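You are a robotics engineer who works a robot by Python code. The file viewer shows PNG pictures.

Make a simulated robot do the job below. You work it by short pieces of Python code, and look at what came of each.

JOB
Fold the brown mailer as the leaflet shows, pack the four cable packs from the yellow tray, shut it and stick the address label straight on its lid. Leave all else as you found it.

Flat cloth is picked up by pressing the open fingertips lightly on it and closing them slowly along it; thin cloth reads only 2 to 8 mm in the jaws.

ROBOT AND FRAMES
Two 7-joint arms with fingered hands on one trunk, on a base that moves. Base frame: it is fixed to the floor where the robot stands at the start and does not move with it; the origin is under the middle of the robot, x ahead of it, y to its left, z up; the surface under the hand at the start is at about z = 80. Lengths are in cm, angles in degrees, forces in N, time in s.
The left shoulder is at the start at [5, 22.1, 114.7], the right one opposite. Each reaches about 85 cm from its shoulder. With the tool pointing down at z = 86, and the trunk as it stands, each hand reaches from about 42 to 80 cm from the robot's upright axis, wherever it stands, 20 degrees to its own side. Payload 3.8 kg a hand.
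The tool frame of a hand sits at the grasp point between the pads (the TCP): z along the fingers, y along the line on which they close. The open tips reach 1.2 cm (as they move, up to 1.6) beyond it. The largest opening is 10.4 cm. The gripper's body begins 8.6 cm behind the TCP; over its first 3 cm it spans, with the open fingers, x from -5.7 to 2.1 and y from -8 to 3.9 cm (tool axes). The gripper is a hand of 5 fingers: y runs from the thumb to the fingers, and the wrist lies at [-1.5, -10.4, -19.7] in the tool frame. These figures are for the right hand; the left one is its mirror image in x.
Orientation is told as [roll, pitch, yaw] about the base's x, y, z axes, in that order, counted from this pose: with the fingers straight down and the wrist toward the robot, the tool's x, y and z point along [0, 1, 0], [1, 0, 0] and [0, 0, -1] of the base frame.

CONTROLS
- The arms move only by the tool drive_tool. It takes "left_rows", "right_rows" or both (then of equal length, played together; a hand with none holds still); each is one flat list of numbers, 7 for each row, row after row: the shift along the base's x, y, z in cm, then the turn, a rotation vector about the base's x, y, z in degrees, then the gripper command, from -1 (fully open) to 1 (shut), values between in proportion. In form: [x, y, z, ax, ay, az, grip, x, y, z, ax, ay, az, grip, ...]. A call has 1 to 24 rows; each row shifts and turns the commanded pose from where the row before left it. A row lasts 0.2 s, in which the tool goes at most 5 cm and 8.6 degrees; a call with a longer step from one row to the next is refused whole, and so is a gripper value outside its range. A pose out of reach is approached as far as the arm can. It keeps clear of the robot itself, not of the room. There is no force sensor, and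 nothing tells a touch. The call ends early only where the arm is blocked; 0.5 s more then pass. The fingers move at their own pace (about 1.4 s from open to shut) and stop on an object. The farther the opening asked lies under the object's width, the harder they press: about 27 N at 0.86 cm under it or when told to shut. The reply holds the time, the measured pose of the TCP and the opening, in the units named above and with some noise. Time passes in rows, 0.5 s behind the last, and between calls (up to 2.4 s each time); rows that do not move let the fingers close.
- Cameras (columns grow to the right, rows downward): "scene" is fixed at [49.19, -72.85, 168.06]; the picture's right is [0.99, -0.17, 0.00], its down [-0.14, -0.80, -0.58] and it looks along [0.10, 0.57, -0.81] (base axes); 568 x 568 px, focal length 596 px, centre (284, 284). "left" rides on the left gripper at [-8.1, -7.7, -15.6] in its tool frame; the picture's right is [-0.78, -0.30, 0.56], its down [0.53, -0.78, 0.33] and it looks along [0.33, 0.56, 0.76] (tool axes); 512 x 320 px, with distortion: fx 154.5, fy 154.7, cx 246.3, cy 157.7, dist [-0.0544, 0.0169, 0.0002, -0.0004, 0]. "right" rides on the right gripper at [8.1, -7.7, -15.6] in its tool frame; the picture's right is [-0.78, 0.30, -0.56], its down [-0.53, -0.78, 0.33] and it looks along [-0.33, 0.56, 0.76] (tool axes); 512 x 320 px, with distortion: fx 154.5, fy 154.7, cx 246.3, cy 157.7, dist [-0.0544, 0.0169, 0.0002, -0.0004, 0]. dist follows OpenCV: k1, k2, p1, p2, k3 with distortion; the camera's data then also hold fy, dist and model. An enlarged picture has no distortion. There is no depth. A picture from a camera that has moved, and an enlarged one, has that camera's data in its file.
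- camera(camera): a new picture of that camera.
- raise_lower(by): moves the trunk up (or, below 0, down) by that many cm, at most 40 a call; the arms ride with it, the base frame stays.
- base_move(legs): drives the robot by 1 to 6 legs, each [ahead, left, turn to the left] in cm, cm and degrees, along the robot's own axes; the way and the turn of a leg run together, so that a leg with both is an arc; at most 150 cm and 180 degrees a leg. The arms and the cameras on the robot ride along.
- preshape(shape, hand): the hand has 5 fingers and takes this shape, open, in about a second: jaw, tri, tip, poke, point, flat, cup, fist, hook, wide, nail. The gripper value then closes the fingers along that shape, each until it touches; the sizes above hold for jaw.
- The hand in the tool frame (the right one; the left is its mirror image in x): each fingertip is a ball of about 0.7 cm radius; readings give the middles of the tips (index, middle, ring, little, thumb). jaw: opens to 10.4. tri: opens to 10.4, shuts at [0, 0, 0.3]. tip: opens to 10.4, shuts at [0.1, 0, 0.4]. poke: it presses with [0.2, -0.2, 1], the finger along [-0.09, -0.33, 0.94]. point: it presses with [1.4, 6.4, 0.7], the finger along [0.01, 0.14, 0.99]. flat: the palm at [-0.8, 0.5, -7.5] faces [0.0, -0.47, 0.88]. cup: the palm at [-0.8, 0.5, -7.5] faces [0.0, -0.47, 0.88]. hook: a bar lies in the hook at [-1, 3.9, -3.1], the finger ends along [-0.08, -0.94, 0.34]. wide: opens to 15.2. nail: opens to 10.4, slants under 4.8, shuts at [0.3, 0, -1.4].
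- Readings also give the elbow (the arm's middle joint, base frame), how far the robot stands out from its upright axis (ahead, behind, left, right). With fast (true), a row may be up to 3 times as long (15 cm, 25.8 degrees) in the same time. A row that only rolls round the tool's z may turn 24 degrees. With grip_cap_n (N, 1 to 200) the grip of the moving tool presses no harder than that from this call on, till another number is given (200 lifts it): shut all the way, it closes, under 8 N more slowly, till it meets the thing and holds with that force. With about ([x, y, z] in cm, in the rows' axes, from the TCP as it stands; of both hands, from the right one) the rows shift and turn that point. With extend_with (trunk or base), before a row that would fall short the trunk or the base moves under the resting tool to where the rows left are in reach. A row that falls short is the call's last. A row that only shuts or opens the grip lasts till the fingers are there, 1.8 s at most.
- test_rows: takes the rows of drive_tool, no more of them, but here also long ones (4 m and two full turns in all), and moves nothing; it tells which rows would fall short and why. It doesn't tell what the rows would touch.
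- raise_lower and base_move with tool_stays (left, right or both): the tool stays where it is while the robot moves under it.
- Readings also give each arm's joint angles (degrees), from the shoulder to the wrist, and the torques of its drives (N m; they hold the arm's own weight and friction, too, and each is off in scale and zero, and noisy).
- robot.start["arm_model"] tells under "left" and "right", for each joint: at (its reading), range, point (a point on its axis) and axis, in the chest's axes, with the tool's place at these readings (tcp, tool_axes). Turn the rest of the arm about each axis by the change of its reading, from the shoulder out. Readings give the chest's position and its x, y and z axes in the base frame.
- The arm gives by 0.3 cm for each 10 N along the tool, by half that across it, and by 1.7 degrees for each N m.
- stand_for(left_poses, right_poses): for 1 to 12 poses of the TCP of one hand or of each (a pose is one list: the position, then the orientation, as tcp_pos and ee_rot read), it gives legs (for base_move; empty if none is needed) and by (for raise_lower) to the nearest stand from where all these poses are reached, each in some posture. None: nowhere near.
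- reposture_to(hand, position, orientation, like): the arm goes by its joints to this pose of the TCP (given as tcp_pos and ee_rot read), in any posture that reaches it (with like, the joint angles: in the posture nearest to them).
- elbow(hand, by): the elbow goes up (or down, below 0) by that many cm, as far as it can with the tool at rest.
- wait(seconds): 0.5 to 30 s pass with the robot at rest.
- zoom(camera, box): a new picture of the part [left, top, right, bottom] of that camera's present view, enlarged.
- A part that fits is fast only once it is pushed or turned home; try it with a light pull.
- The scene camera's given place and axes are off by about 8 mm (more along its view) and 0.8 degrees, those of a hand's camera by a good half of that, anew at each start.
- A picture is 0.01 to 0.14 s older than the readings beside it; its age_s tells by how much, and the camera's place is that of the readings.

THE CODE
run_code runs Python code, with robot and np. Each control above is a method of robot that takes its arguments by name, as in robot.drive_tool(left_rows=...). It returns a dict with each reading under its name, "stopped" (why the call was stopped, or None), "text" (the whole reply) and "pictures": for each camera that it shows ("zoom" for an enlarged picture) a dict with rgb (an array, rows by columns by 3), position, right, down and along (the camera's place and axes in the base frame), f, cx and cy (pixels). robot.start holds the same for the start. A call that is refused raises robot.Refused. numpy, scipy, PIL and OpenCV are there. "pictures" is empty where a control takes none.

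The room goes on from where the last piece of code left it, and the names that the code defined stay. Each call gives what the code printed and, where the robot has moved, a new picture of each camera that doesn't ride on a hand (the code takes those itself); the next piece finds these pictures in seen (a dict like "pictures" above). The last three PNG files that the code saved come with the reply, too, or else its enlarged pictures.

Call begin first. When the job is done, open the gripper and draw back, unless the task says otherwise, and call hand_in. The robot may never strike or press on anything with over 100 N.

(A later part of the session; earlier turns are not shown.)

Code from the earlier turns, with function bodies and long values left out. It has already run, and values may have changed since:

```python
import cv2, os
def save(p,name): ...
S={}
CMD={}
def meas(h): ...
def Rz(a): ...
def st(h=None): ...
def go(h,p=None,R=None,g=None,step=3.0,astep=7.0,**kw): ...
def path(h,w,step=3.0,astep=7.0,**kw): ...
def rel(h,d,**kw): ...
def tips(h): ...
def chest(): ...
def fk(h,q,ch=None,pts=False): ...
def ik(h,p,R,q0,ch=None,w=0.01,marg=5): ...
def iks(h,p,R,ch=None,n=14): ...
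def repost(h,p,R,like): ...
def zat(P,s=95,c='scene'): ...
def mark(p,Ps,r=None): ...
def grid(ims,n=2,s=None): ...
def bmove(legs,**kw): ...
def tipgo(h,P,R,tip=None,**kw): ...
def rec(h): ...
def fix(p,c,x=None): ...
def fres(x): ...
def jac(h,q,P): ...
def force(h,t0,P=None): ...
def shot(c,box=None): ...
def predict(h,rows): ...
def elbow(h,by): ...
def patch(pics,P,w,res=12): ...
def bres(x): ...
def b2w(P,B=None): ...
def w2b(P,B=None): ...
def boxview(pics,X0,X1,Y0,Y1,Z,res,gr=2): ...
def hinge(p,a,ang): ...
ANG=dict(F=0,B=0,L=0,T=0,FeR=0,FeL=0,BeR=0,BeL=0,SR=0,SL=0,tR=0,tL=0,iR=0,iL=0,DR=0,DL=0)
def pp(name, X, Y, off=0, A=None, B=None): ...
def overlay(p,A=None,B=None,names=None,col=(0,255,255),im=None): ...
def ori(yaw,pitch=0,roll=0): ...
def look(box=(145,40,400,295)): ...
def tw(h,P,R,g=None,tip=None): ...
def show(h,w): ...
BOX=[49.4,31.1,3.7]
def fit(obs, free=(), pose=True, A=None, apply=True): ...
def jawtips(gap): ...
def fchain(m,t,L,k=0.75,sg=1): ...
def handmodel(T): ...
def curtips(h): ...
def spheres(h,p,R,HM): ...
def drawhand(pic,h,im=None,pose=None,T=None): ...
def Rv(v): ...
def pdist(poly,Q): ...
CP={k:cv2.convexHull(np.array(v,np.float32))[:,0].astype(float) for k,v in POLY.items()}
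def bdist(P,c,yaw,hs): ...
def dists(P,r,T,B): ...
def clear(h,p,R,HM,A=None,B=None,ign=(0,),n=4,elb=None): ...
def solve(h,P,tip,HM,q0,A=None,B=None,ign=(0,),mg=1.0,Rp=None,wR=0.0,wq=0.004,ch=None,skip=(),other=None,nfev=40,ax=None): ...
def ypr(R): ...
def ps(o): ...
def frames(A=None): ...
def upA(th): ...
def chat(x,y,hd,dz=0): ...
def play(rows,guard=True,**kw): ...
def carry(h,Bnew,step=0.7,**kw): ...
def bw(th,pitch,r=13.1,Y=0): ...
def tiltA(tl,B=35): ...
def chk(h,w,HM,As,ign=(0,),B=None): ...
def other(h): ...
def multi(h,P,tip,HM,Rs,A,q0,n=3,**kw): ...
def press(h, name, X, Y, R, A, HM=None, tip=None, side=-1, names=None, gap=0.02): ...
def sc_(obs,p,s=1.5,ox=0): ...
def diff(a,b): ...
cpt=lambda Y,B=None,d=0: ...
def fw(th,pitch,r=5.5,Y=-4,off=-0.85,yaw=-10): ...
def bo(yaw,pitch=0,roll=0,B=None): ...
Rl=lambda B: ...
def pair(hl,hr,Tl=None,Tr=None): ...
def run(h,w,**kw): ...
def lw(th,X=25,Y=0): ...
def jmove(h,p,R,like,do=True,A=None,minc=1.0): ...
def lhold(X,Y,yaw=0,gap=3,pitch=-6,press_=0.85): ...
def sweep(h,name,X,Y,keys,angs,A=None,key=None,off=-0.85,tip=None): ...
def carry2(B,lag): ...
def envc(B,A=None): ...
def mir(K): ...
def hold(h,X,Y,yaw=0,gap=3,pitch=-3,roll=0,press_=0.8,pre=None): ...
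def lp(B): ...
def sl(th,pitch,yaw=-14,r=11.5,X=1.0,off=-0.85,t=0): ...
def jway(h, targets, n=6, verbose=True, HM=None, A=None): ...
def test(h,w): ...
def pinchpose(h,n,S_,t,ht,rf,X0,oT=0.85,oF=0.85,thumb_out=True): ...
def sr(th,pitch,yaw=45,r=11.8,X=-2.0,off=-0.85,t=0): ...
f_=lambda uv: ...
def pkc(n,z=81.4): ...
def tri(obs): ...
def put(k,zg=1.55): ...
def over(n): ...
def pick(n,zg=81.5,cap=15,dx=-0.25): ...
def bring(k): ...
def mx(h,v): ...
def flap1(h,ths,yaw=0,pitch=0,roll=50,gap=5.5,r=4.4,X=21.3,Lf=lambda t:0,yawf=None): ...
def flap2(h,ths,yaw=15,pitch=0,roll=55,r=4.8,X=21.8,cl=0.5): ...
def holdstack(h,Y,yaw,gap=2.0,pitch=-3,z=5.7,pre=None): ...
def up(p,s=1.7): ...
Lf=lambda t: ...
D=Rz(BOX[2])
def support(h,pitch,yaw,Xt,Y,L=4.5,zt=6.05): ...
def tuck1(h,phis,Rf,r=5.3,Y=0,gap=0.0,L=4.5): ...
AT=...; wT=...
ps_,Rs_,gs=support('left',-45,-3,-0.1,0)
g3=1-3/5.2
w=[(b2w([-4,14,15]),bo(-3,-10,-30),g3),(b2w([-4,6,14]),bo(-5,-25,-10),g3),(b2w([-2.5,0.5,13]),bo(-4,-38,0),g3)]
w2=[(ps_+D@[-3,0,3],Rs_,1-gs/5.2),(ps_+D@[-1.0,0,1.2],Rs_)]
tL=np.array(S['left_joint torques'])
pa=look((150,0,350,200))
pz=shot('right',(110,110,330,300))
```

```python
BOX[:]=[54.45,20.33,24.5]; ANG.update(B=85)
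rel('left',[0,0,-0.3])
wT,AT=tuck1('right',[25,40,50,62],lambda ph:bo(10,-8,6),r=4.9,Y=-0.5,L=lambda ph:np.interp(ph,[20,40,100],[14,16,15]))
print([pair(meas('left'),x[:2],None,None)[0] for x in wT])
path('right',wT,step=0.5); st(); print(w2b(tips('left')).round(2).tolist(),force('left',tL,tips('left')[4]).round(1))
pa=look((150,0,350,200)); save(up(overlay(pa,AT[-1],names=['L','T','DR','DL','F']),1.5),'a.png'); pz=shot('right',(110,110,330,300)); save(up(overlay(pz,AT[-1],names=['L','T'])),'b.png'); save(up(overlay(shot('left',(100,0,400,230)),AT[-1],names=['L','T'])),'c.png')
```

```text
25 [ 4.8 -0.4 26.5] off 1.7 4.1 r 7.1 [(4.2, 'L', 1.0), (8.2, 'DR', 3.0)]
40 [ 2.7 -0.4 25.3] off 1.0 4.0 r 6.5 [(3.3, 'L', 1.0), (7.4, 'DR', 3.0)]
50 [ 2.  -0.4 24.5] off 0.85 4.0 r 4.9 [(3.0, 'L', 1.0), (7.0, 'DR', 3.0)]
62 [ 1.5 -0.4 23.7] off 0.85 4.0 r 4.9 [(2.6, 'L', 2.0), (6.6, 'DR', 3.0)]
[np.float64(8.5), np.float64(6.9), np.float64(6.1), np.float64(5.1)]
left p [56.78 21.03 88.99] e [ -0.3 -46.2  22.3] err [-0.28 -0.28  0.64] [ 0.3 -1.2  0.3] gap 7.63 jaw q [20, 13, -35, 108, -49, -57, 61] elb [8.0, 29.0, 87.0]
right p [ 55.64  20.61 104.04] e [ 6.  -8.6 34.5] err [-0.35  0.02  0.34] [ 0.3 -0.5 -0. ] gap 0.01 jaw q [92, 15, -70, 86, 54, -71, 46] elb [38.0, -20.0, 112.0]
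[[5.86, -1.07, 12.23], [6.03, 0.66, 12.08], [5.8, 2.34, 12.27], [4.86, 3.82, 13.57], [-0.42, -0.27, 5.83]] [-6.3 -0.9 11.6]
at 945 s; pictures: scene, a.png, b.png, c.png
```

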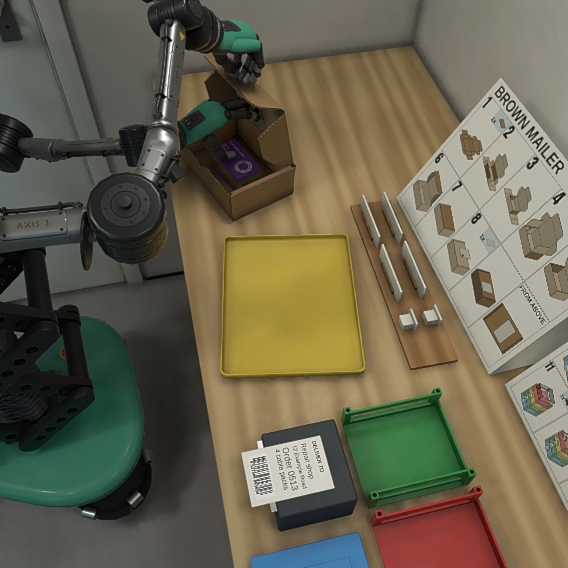

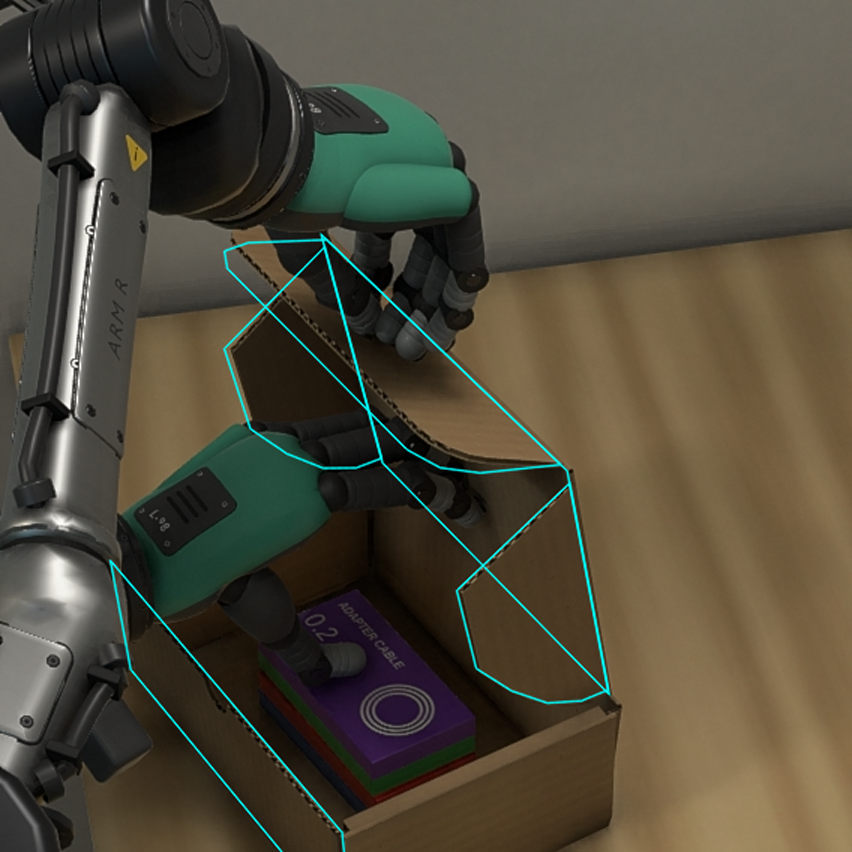

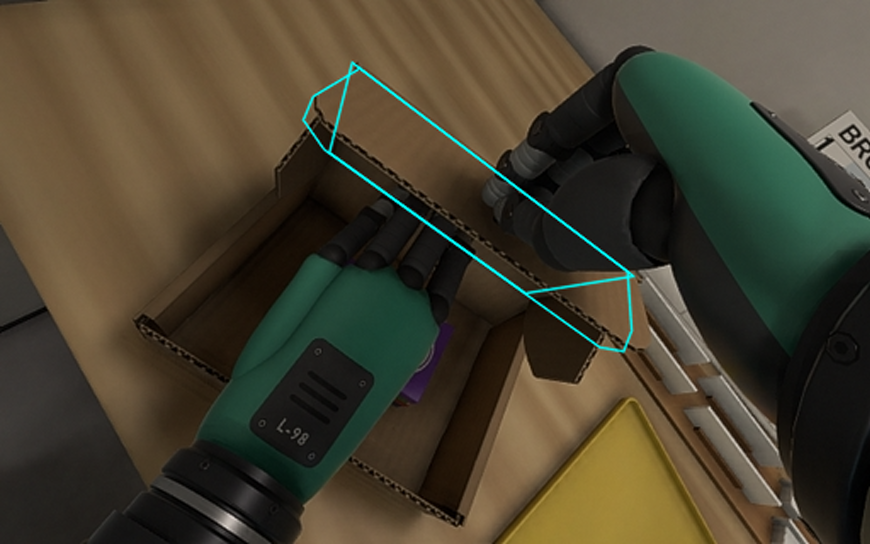

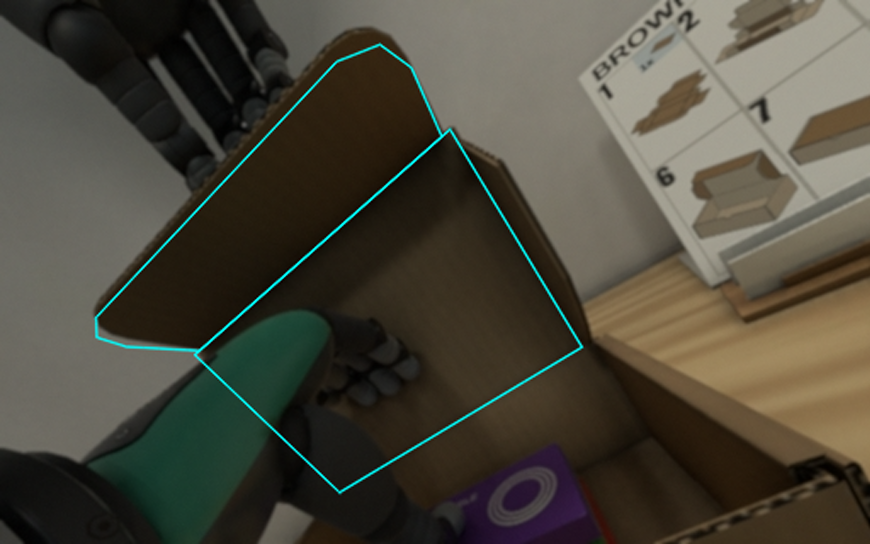

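```python
for ph in [90,100,105]: print(ph,[clear('left',*meas('left'),handmodel(curtips('left')),{'L':l,'T':ph},None,(0,1,2,0.1,1.1,2.1,4),1) for l in (8,12,15)])
wT,AT=tuck1('right',[72,82,92],lambda ph:bo(10,np.interp(ph,[60,100],[-8,-18]),np.interp(ph,[60,90],[6,2])),r=5.0,Y=-0.5,L=lambda ph:np.interp(ph,[60,100],[15,12]))
print([pair(meas('left'),x[:2],None,None)[0] for x in wT])
path('right',wT,step=0.5); st(); print(force('left',tL,tips('left')[4]).round(1))
pa=look((150,0,350,200)); save(up(overlay(pa,AT[-1],names=['L','T','DR','DL','F']),1.5),'a.png'); pz=shot('right',(110,110,330,300)); save(up(overlay(pz,AT[-1],names=['L','T'])),'b.png'); pl=shot('left',(100,0,400,230)); save(up(overlay(pl,AT[-1],names=['L','T'])),'c.png')
```

```text
90 [[(1.0, 'F', 4.2)], [(1.0, 'F', 4.2)], [(0.9, 'L', 3.0)]]
100 [[(1.0, 'F', 4.2)], [(1.0, 'F', 4.2)], [(0.7, 'T', 5.0)]]
105 [[(1.0, 'F', 4.2)], [(0.9, 'T', 1.2)], [(0.3, 'T', 5.0)]]
72 [ 1.5 -0.4 23.1] off 0.85 4.0 r 5.0 [(2.6, 'L', 2.0), (6.5, 'DR', 3.0)]
82 [ 1.4 -0.4 22.4] off 0.85 4.0 r 5.0 [(2.4, 'L', 1.1), (6.2, 'DR', 3.0)]
92 [ 1.5 -0.4 21.6] off 0.85 4.0 r 5.0 [(2.0, 'L', 1.1), (5.9, 'DR', 3.0)]
[np.float64(4.8), np.float64(4.1), np.float64(3.4)]
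left p [56.83 21.19 89.06] e [ -0.4 -45.5  22.2] err [-0.23 -0.12  0.71] [-0.1 -0.6  0.1] gap 7.85 jaw q [20, 13, -35, 108, -48, -58, 60] elb [9.0, 30.0, 87.0]
right p [ 55.67  20.74 101.96] e [  2.  -16.3  34.5] err [-0.33  0.13  0.31] [ 0.2 -0.2  0. ] gap 0.01 jaw q [89, 17, -73, 93, 42, -68, 53] elb [38.0, -21.0, 110.0]
[-2.6  0.3 12.9]
at 947 s; pictures: scene, a.png, b.png, c.png
```

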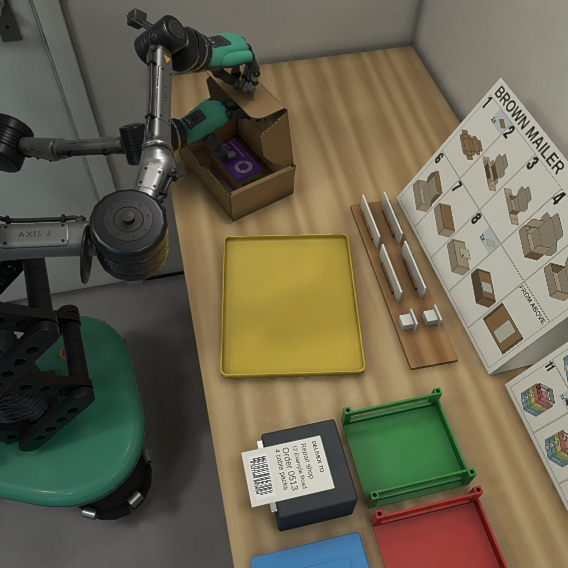

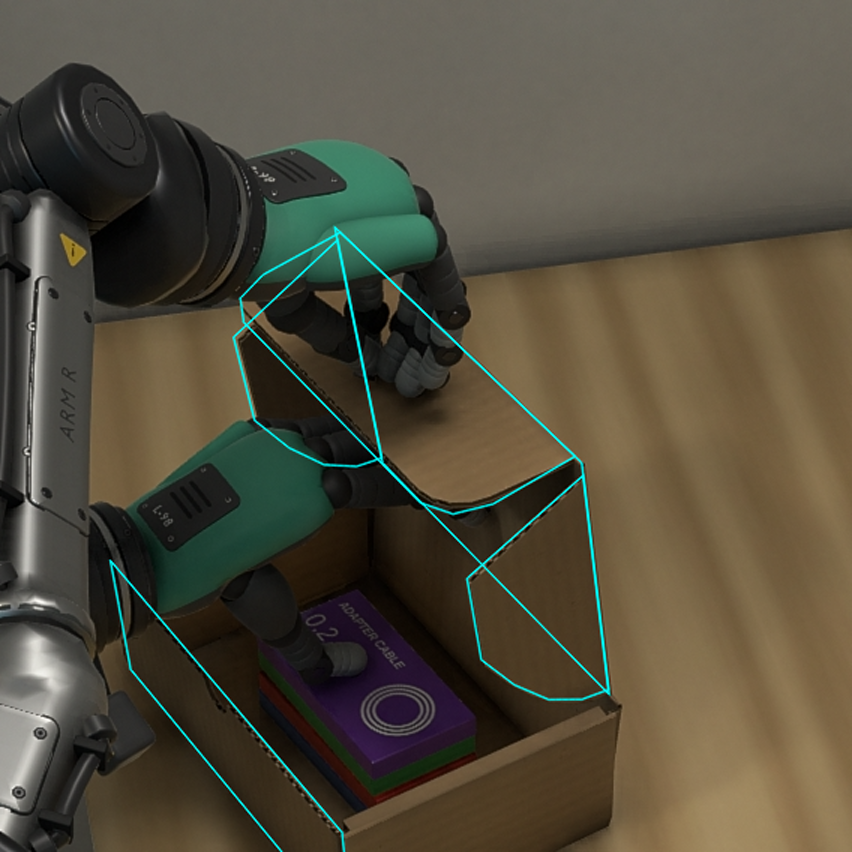

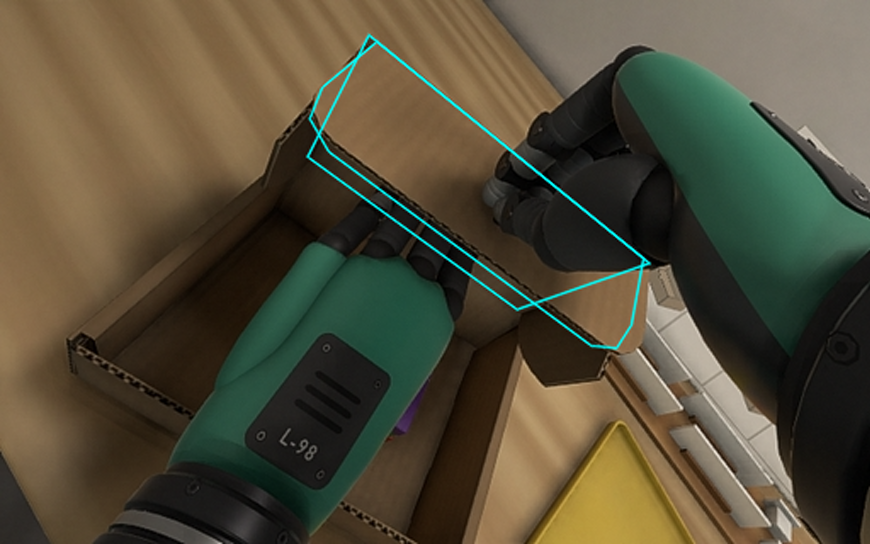

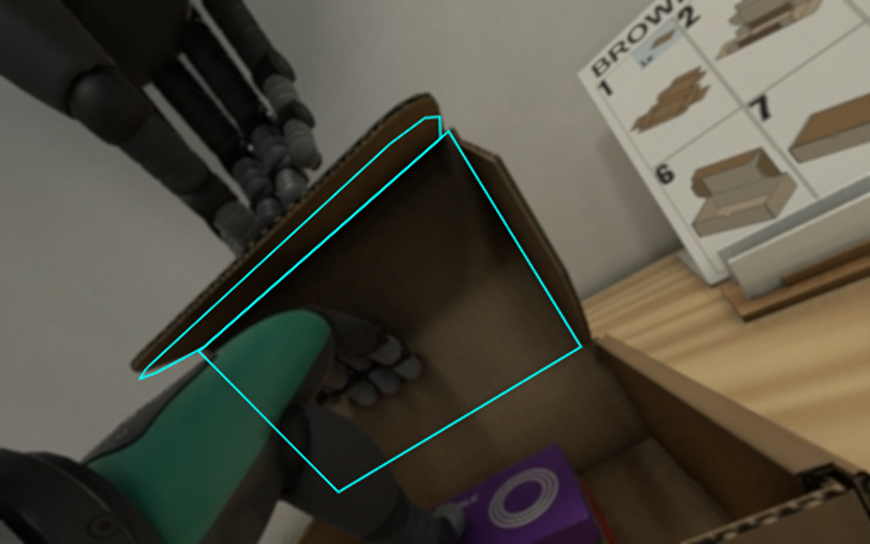

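```python
wT,AT=tuck1('right',[100,108],lambda ph:bo(10,-22,2),r=5.0,Y=-0.5,L=lambda ph:11.5)
print([pair(meas('left'),x[:2],None,None)[0] for x in wT])
path('right',wT,step=0.4); st(); print(force('left',tL,tips('left')[4]).round(1))
A_={'T':103,'L':11.5}
pa=look((150,0,350,200)); pl=shot('left',(100,0,400,230)); save(np.hstack([cv2.resize(overlay(pa,A_,names=['L','T']),(544,544)),up(overlay(pl,A_,names=['L','T']))]),'a.png')
R_=CMD['right'][1]
path('right',[(b2w([1.3,-0.4,23]),R_),(b2w([2.5,-0.4,26]),R_),(b2w([3,-1,29]),bo(10,-12,4))],step=0.7)
A_={'T':66,'L':10}
pa=look((150,0,350,200)); save(up(overlay(pa,A_,names=['L','T','DR','DL','F']),1.5),'b.png'); pl=shot('left',(100,0,400,230)); save(up(overlay(pl,A_,names=['L','T'])),'c.png')
```

```text
100 [ 1.8 -0.4 21.1] off 0.85 1.0 r 3.3 [(1.9, 'L', 1.1), (5.6, 'DR', 3.0)]
108 [ 1.8 -0.4 20.7] off 1.1 1.0 r 3.4 [(1.7, 'L', 1.1), (5.4, 'DR', 3.0)]
[np.float64(2.8), np.float64(2.3)]
left p [56.87 21.11 89.2 ] e [ -0.4 -45.4  22.1] err [-0.19 -0.2   0.85] [-0.1 -0.5  0. ] gap 7.76 jaw q [21, 13, -35, 108, -47, -58, 60] elb [9.0, 30.0, 87.0]
right p [ 55.92  20.81 101.1 ] e [  1.8 -22.4  34.6] err [-0.33  0.1   0.43] [ 0.1 -0.4  0. ] gap 0.01 jaw q [86, 20, -75, 97, 33, -64, 57] elb [38.0, -23.0, 109.0]
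[ 1.5  0.3 13. ]
at 952 s; pictures: scene, a.png, b.png, c.png
```

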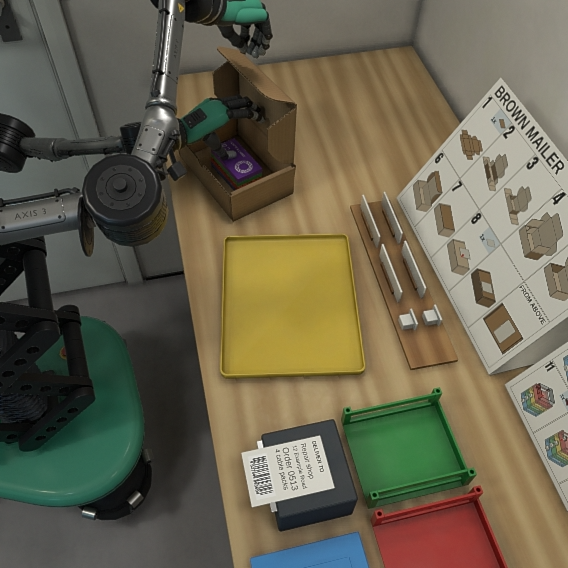

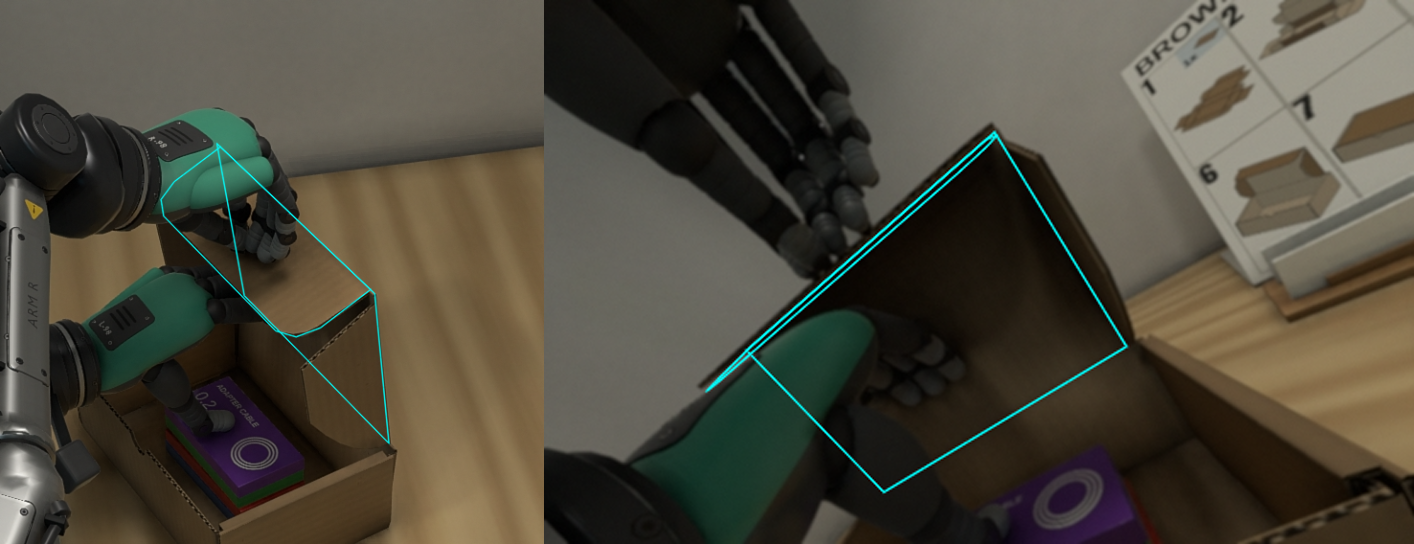

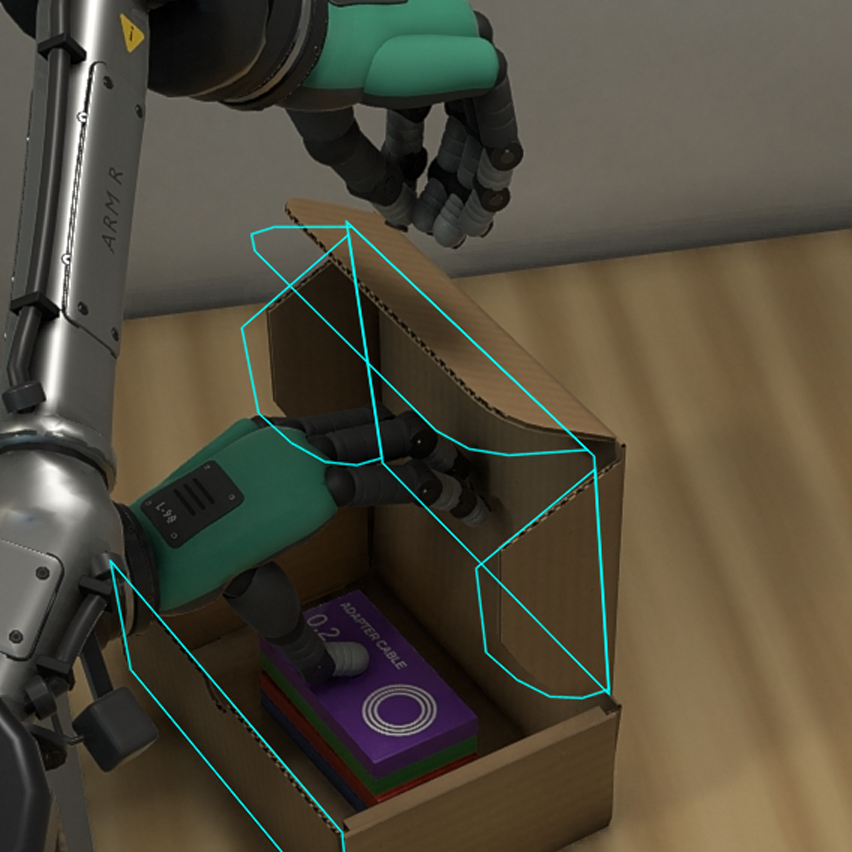

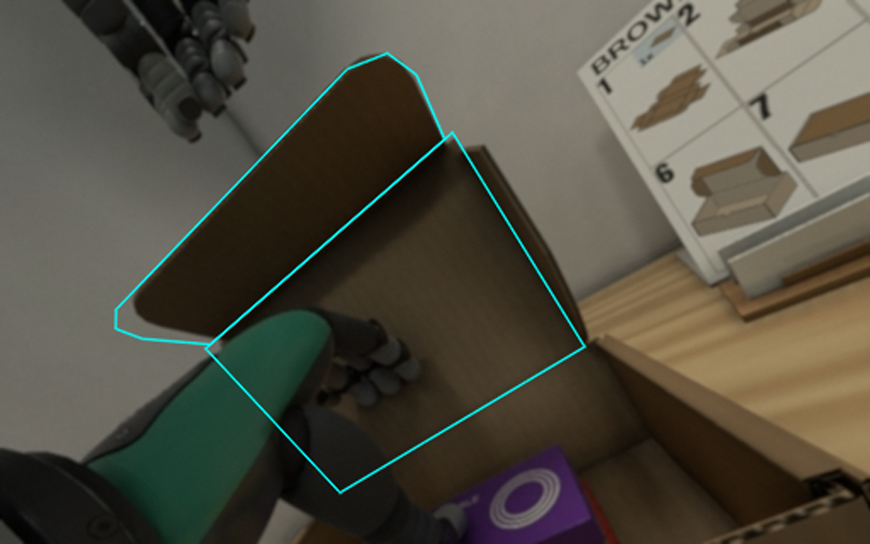

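```python
ANG.update(T=62,L=5)
Rs_=CMD['left'][1]
w=[(ps_+D@[-0.6,0,1.0],Rs_),(ps_+D@[-3,0,3],Rs_,g3),(b2w([-3,0.5,13]),bo(-4,-38,0),g3),(b2w([-4.5,6,13.5]),bo(-5,-25,-10),g3),(b2w([-4.5,14,14]),bo(-3,-10,-30),g3),(b2w([-2,17,14]),bo(-15,-10,-20),g3)]
chk('left',w,handmodel(jawtips(3)),None,()); show('left',w)
run('left',w,step=1.2); st('left')
pa=look((150,20,350,220)); save(up(overlay(pa,names=['L','T','DR','DL','F','SR','tL']),1.7),'a.png'); pl=shot('left',(120,20,420,250)); save(up(overlay(pl,names=['L','T','DL','F','tL'])),'c.png'); pz=shot('right',(110,110,330,300)); save(up(overlay(pz,names=['L','T','F','tL','tR'])),'b.png')
```

```text
0 [(2.6, 'L', 1.1), (3.1, 'F', 4.2), (4.7, 'DL', 3.2)]
1 [(3.7, 'F', 4.1), (4.8, 'T', 1.2), (5.0, 'L', 1.1)]
2 [(3.4, 'F', 4.1), (5.5, 'DL', 3.1), (5.5, 'T', 1.2)]
3 [(2.4, 'DL', 2.1), (4.3, 'F', 4.0), (5.5, 'T', 1.2)]
4 [(3.8, 'DL', 0.1), (5.8, 'SL', 4.0), (5.8, 'tL', 4.0)]
5 [(4.9, 'DL', 0.1), (7.4, 'SL', 0.0), (7.4, 'tL', 0.0)]
1 0.0 elb [ 8. 29. 86.] wr [34. 14. 99.] [ 20.  13. -36. 117. -45. -64.  54.]
3 0.0 elb [ 6. 32. 87.] wr [ 31.  18. 104.] [ 17.  18. -28. 130. -21. -74.  43.]
5 0.0 elb [ 3. 34. 87.] wr [ 29.  30. 108.] [ 12.  22.  -3. 135.  17. -76.  35.]
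7 0.0 elb [ 4. 37. 89.] wr [ 30.  39. 109.] [ 14.  26.  11. 127.  42. -81.  24.]
8 0.0 elb [ 5. 39. 90.] wr [ 31.  41. 110.] [ 17.  29.  10. 122.  46. -82.  17.]
left p [45.67 35.   94.04] e [-20.  -10.2   9.7] err [0.09 0.03 0.04] [ 0.  -0.2  0.2] gap 3.07 jaw q [17, 31, 10, 123, 47, -80, 18] elb [4.0, 40.0, 90.0]
at 959 s; pictures: scene, a.png, c.png, b.png
```

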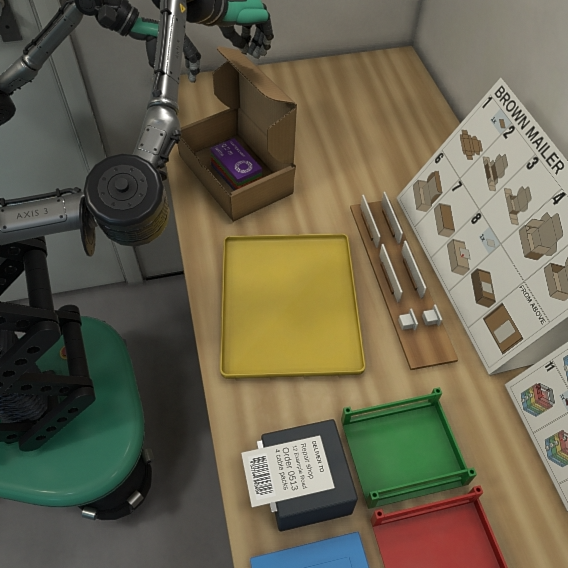

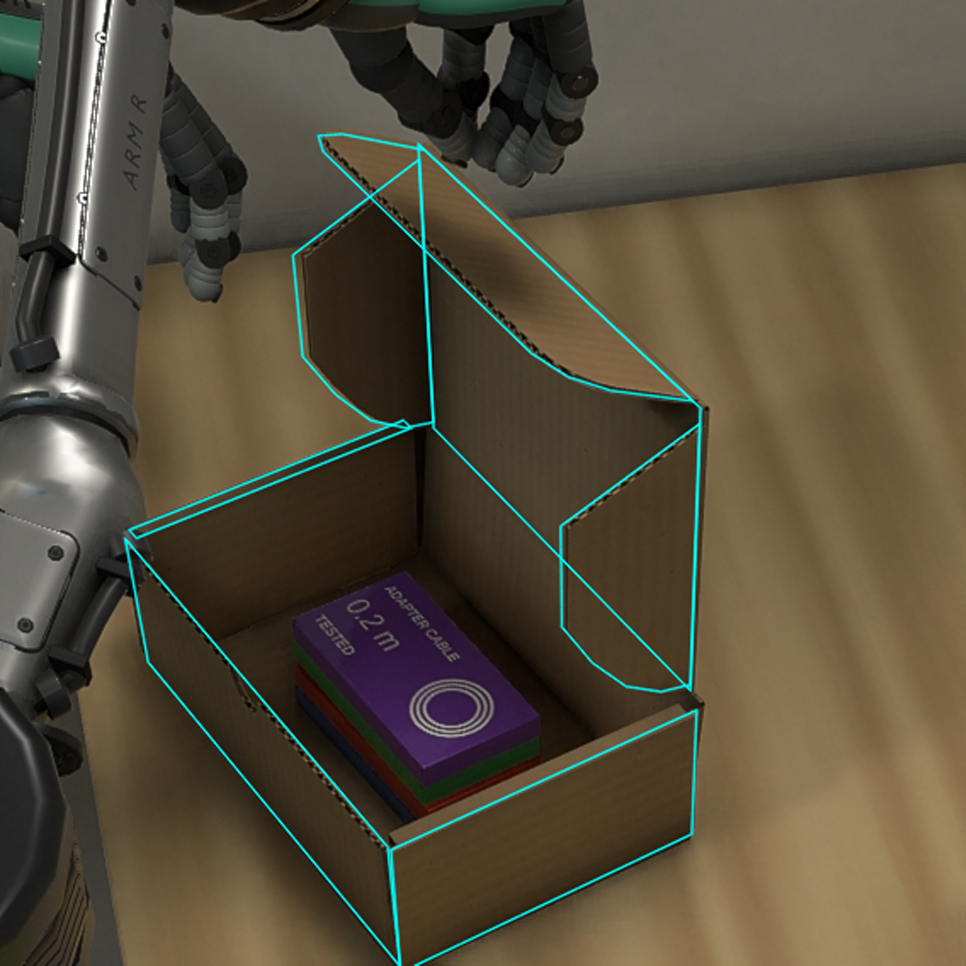

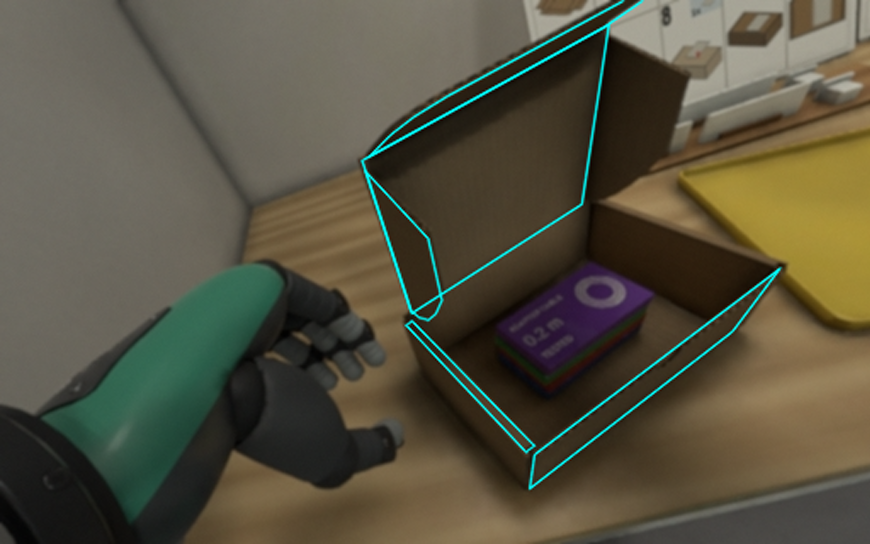

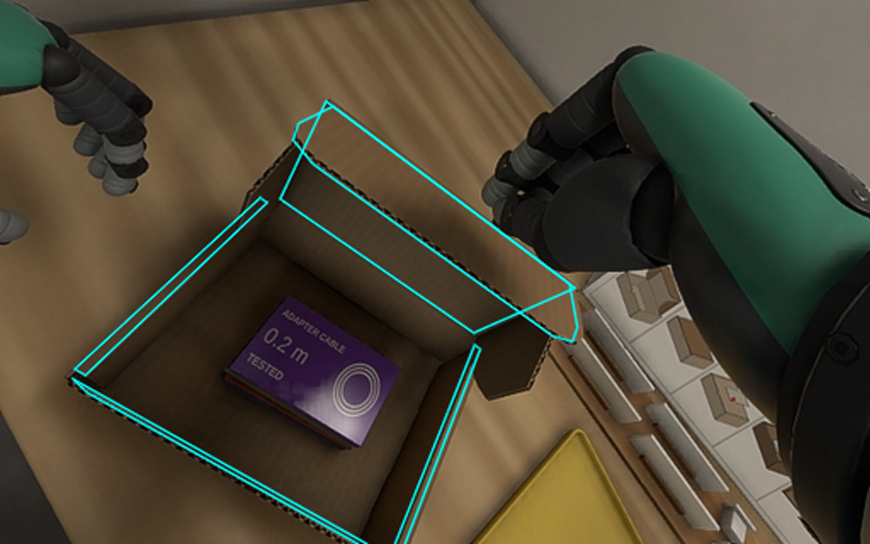

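```python
BOX[:]=[54.5,20.33,24.3]; ANG.update(B=84.7,L=5,T=62)
def lidpose(L,u,pitch,gap,T=62,Y=0.0,h='right',yaw=0,v=True,pen=0.0):
    R=bo(yaw,pitch); A_={'L':L,'T':T}; T_=jawtips(gap); HM=handmodel(T_); fm=HM[HM[:,4]<4]; M=frames(A_)['L']
    for off in np.arange(4,0.6,-0.03):
        p=pp('L',28.3-u,Y,-off,A_)-R@mx(h,[0,T_[1][1],T_[1][2]]); Q=w2b(spheres(h,p,R,fm)); d=pdist(CP['L'],(Q-M[:3,3])@M[:3,:3])-fm[:,3]
        if d.min()<0.02: break
    p=p+Rz(BOX[2])@M[:3,2]*pen
    if v: print('L',L,w2b(p).round(1),'off',round(off,2),fm[d.argmin(),4],[c for c in clear(h,p,R,HM,A_,None,(),4) if c[1]!='L'][:3])
    return (p,R,1-gap/5.2)
wc=[lidpose(L,u,pt,gp) for L,u,pt,gp in [(5,1.6,-5,8.5),(15,1.8,-5,8.5),(25,2,-5,8.8),(35,2.2,-5,9),(45,2.4,-5,9),(53,2.5,-8,8.8),(60,2.6,-10,8.5)]]
print(test('right',wc)[:200]); show('right',wc)
def tuckpose(L,T,pitch,r=3.8,h='right',v=True):
    R=bo(0,pitch); A_={'L':L,'T':T}; P_=pp('T',28.3+r,0,-0.85,A_); M=frames(A_)['L']
    for gap in np.arange(10.4,1,-0.03):
        T_=jawtips(gap); HM=handmodel(T_); fm=HM[HM[:,4]<4]; p=P_-R@mx(h,T_[4]); Q=w2b(spheres(h,p,R,fm)); Ql=(Q-M[:3,3])@M[:3,:3]; d=pdist(CP['L'],Ql)-fm[:,3]
        if d.min()<0.02: break
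    if v: print('L',L,'T',T,w2b(p).round(1),'gap',round(gap,2),'u',(28.3-Ql[d.argmin(),0]).round(1),'tip',w2b(pp('T',34.8,0,0,A_)).round(1),clear(h,p,R,HM,A_,None,(0,1,2,4),2),clear(h,p,R,HM[HM[:,4]==4],A_,None,(),2)[1])
    return (p,R,1-gap/5.2)
for L,T,pt in [(60,62,-5),(60,75,-10),(60,90,-15),(60,105,-20),(68,105,-28),(74,105,-34)]: tuckpose(L,T,pt)
def backstop(yaw,pitch,roll,gap,Y,Z,L=60):
    R=bo(yaw,pitch,roll); HM=handmodel(jawtips(gap)); A_={'L':L}
    for X in np.arange(16,7,-0.03):
        p=b2w([X,Y,Z]); c=clear('left',p,R,HM,A_,None,(),3)
        if c[0][0]<0.05: break
    print(yaw,pitch,roll,round(X,2),c,w2b(np.array([p+R@mx('left',t) for t in jawtips(gap)[[0,4]]])).round(1).tolist(),pair((p,R),wc[-1][:2],jawtips(gap),jawtips(8.5)))
    return p,R,1-gap/5.2
for a in [(-90,-25,0,5,0.5,4.5),(-93,-25,-10,5,0.5,4.5),(-80,-25,-10,3,1,4.5)]:
    b=backstop(*a); print(ik('left',b[0],b[1],[60,20,10,60,60,-80,0]))
```

```text
L 5 [ 3.8  0.  19.6] off 0.94 3.0 [(0.0, 'T', 3.0), (5.2, 'DR', 3.0), (8.6, 'DL', 0.1)]
L 15 [ 1.6 -0.  19.4] off 0.85 1.0 [(0.2, 'T', 3.0), (5.2, 'DR', 3.0), (8.6, 'DL', 0.1)]
L 25 [-0.6  0.  18.8] off 0.85 1.0 [(0.5, 'T', 3.0), (5.2, 'DR', 3.0), (8.6, 'DL', 0.1)]
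L 35 [-2.5  0.  17.9] off 0.85 1.0 [(0.8, 'T', 3.0), (5.3, 'DR', 3.0), (8.6, 'DL', 0.1)]
L 45 [-4.2  0.  16.7] off 0.85 1.0 [(1.2, 'T', 4.0), (5.4, 'DR', 3.0), (8.2, 'F', 4.0)]
L 53 [-5.2 -0.  15.3] off 0.85 1.0 [(0.8, 'T', 4.0), (5.4, 'DR', 3.0), (7.0, 'F', 4.0)]
L 60 [-6.   0.  14.1] off 0.85 1.0 [(0.7, 'T', 4.0), (5.5, 'DR', 3.0), (6.0, 'F', 4.0)]
every row is in reach
right fingertips at the last pose, as now bent (base frame): [[49.3, 19.0, 93.7], [49.9, 17.3, 93.9], [50.5, 15.8, 94.2], [51.1, 14.4, 95.4], [49.1, 18.0, 93.9]]
1 0.0 elb [ 38. -15. 112.] wr [ 48.  16. 118.] [ 93.   6. -75.  75.  47. -76.  54.]
3 0.0 elb [ 38. -18. 111.] wr [ 44.  14. 118.] [ 91.  11. -76.  88.  46. -81.  60.]
5 0.0 elb [ 38. -20. 110.] wr [ 40.  12. 115.] [ 88.  15. -77.  98.  43. -83.  65.]
7 0.0 elb [ 38. -22. 108.] wr [ 37.  11. 112.] [ 85.  19. -81. 106.  34. -82.  72.]
L 60 T 62 [-4.4 -0.  14.9] gap 4.55 u 2.2 tip [-9.4  0.  12.4] [(1.5, 'L', 3.0), (1.7, 'T', 3.0)] (3.0, 'L', 4.0)
L 60 T 75 [-4.  -0.  14.4] gap 4.7 u 2.7 tip [-8.6 -0.  11.2] [(1.4, 'L', 3.0), (1.8, 'T', 3.0)] (3.0, 'L', 4.0)
L 60 T 90 [-3.6  0.  13.8] gap 4.67 u 3.2 tip [-7.4  0.  10. ] [(1.3, 'L', 3.0), (1.9, 'T', 3.0)] (3.0, 'L', 4.0)
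L 60 T 105 [-3.   0.  13.3] gap 4.37 u 3.6 tip [-5.9 -0.   9.2] [(1.2, 'L', 3.0), (2.1, 'T', 3.0)] (3.0, 'L', 4.0)
L 68 T 105 [-3.8 -0.  11.8] gap 4.37 u 3.6 tip [-6.  -0.   7.3] [(1.2, 'L', 3.0), (2.1, 'T', 3.0)] (2.3, 'F', 4.0)
L 74 T 105 [-4.2  0.  10.5] gap 4.37 u 3.6 tip [-6.   0.   5.9] [(1.2, 'L', 3.0), (1.5, 'F', 4.1)] (0.8, 'F', 4.0)
-90 -25 0 9.64 [(0.0, 'B', 4.2), (0.0, 'L', 4.2), (1.7, 'DL', 4.2)] [[9.0, -2.5, 5.5], [9.6, 3.4, 2.9]] (np.float64(7.6), np.float64(5.0), np.float64(0.0))
(array([ 65.09845075,   7.85690972,   0.46337173,  33.49608709,
        65.57469039, -83.62602045, -86.14029389]), np.float64(0.10487357433463158))
-93 -25 -10 9.4 [(0.0, 'B', 0.0), (0.0, 'L', 0.1), (2.2, 'table', 4.0)] [[8.6, -2.5, 5.6], [9.5, 3.4, 2.9]] (np.float64(8.8), np.float64(5.0), np.float64(1.1))
(array([ 76.7551754 ,   7.16224617,   3.78686007,  12.6532523 ,
        60.82925391, -86.28287316, -91.03213971]), np.float64(1.8713407203998151))
-80 -25 -10 9.85 [(0.0, 'B', 4.2), (0.0, 'L', 4.2), (1.7, 'DL', 4.2)] [[9.6, -1.2, 5.2], [9.5, 2.9, 3.3]] (np.float64(9.1), np.float64(5.0), np.float64(0.0))
(array([ 67.34181756,   8.06245867,   2.51768898,  28.5313449 ,
        64.64776373, -82.67472199, -78.63084224]), np.float64(0.1369578863669427))
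at 959 s; pictures: scene
```

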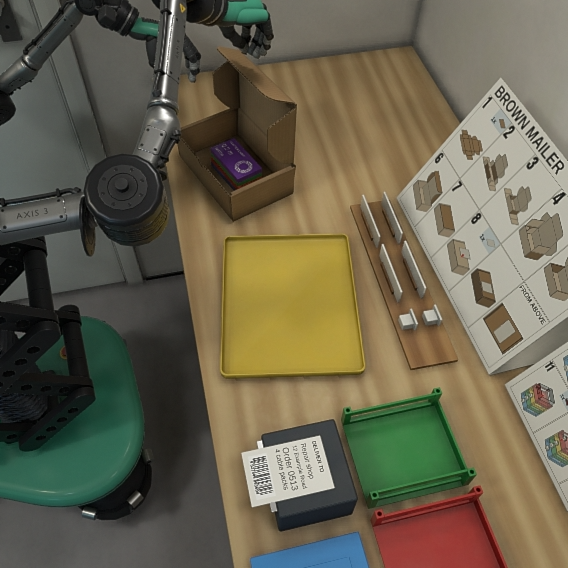

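```python
p0,R_,g=wc[0]
pre=[(b2w([4.3,-0.5,28.5]),bo(4,-7,2),g),(b2w([4.5,0,26]),R_,g),(p0+Rz(BOX[2])@[0.7,0,0],R_,g)]
chk('right',pre,handmodel(jawtips(8.5)),None,()); go('right',g=g); run('right',pre,step=1.5)
path('right',wc[:4],step=0.7); st('right')
A_={'L':35}
pa=look((150,20,350,220)); save(up(overlay(pa,A_,names=['L','T','DR','DL','F','SR','tL']),1.5),'a.png'); pl=shot('left',(120,20,420,250)); save(up(overlay(pl,A_,names=['L','T','F'])),'c.png'); pz=shot('right'); save(up(pz),'b.png')
```

```text
0 [(3.5, 'T', 4.0), (6.7, 'L', 1.0), (10.4, 'DR', 2.0)]
1 [(2.0, 'T', 4.0), (4.2, 'L', 1.0), (8.7, 'DR', 2.0)]
2 [(0.6, 'L', 3.0), (0.6, 'T', 3.0), (5.3, 'DR', 3.0)]
right p [52.02 19.64 97.93] e [-0.2 -5.1 24.4] err [-0.18  0.35  0.06] [-0.1 -0.2  0.1] gap 8.83 jaw q [90, 13, -78, 93, 45, -82, 64] elb [38.0, -19.0, 111.0]
at 966 s; pictures: scene, a.png, c.png, b.png
```

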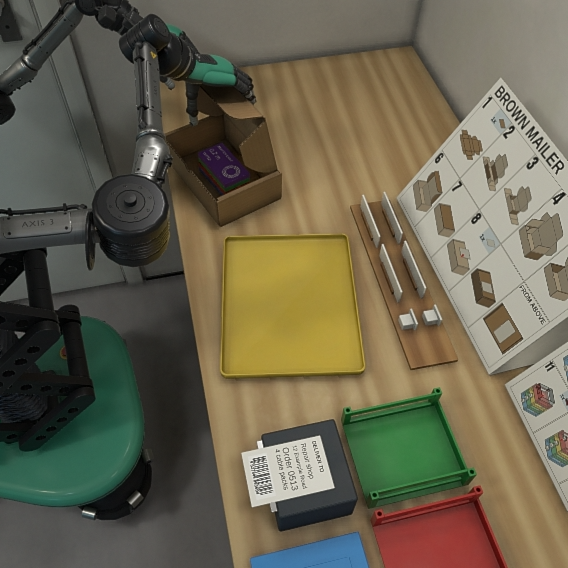

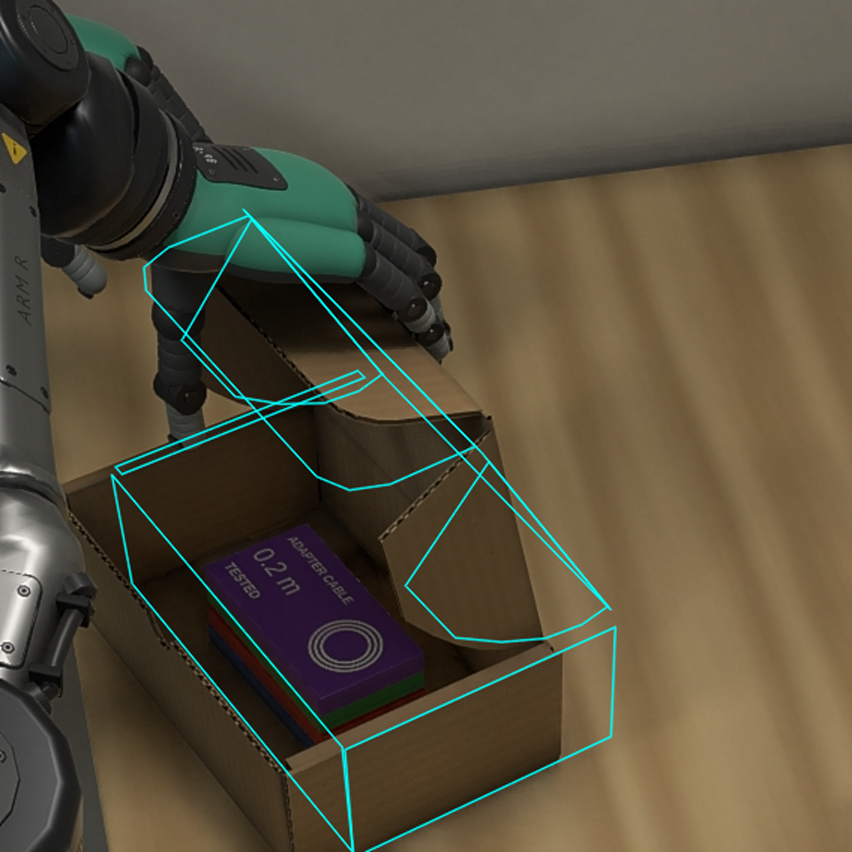

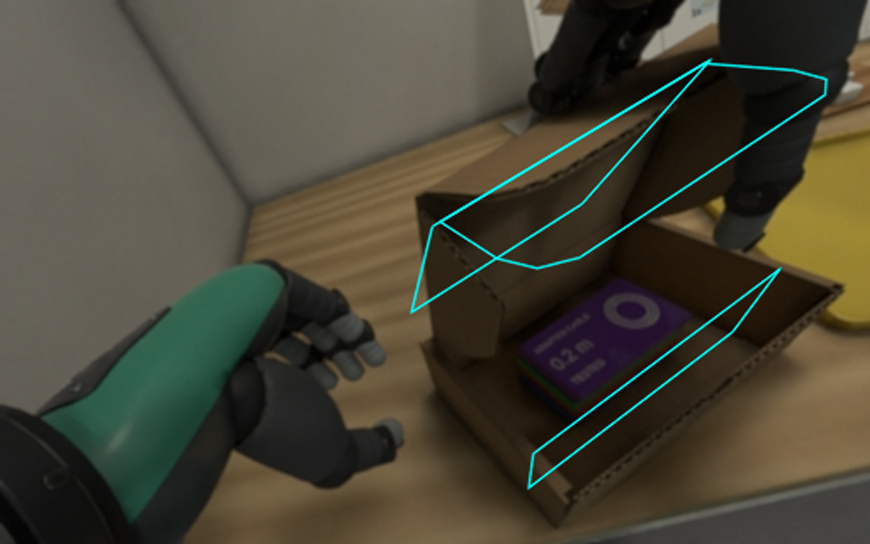

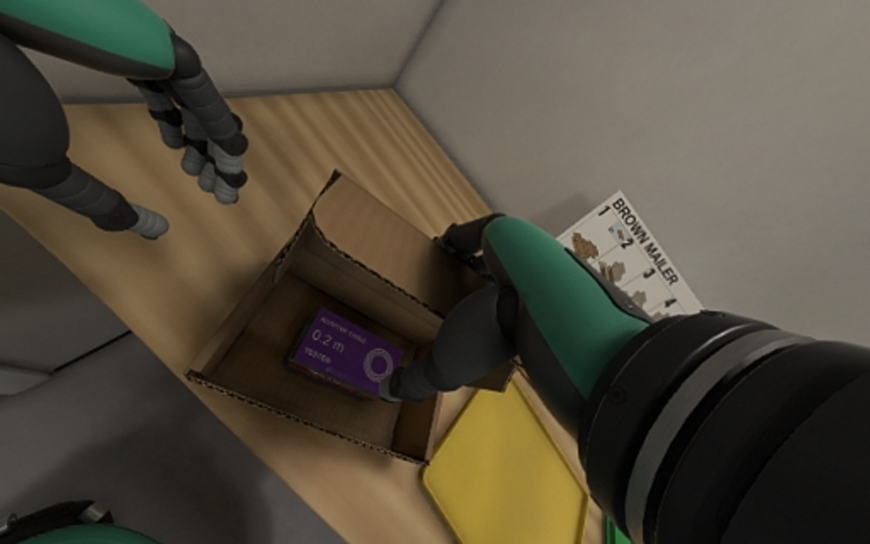

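```python
fit(sc_([('L',28.3,-10.15,490,415),('DR',25.4,-16.3,380,541),('B',14.28,-11.0,553,646),('F',-14.2,-11.0,285,770),('SR',7.15,-11.3,560,757)],pa,1.5)+sc_([('L',28.3,10.15,337,172),('F',-14.2,11.0,188,375),('F',-14.2,-11.0,425,462)],pz,1.7)+sc_([('L',28.3,10.15,419,196),('F',-14.2,-11.0,839,289)],pl,1.7),free=('L',))
print(envc(BOX)); print([b2w([x,y,0]).round(1) for x,y in [(-7.3,11.4),(-7.3,-11.4)]]); print(w2b(tips('right')).round(1).tolist())
save(up(overlay(pa,names=['L','T','DR','DL','F','SR','tL']),1.5),'a.png'); save(up(overlay(pz,names=['L','T','F','tL','tR'])),'b.png')
```

```text
fit [51.55 19.1  24.57] {'L': np.float64(18.3)} res [ 0.02  0.14  0.19 -0.1   0.36 -0.09 -0.14  0.12 -0.4   0.14 -0.07 -0.
  0.14  0.04 -0.14 -0.14  0.03  0.14  0.    0.11]
{'tray': 2.9, 'rack': 13.4, 'wall': 25.7}
[array([40.2, 26.4, 80. ]), array([49.7,  5.7, 80. ])]
[[5.8, 0.9, 18.0], [5.9, -0.8, 18.0], [5.8, -2.5, 18.3], [5.6, -4.1, 20.1], [-4.6, 0.3, 17.2]]
at 966 s; pictures: a.png, b.png
```

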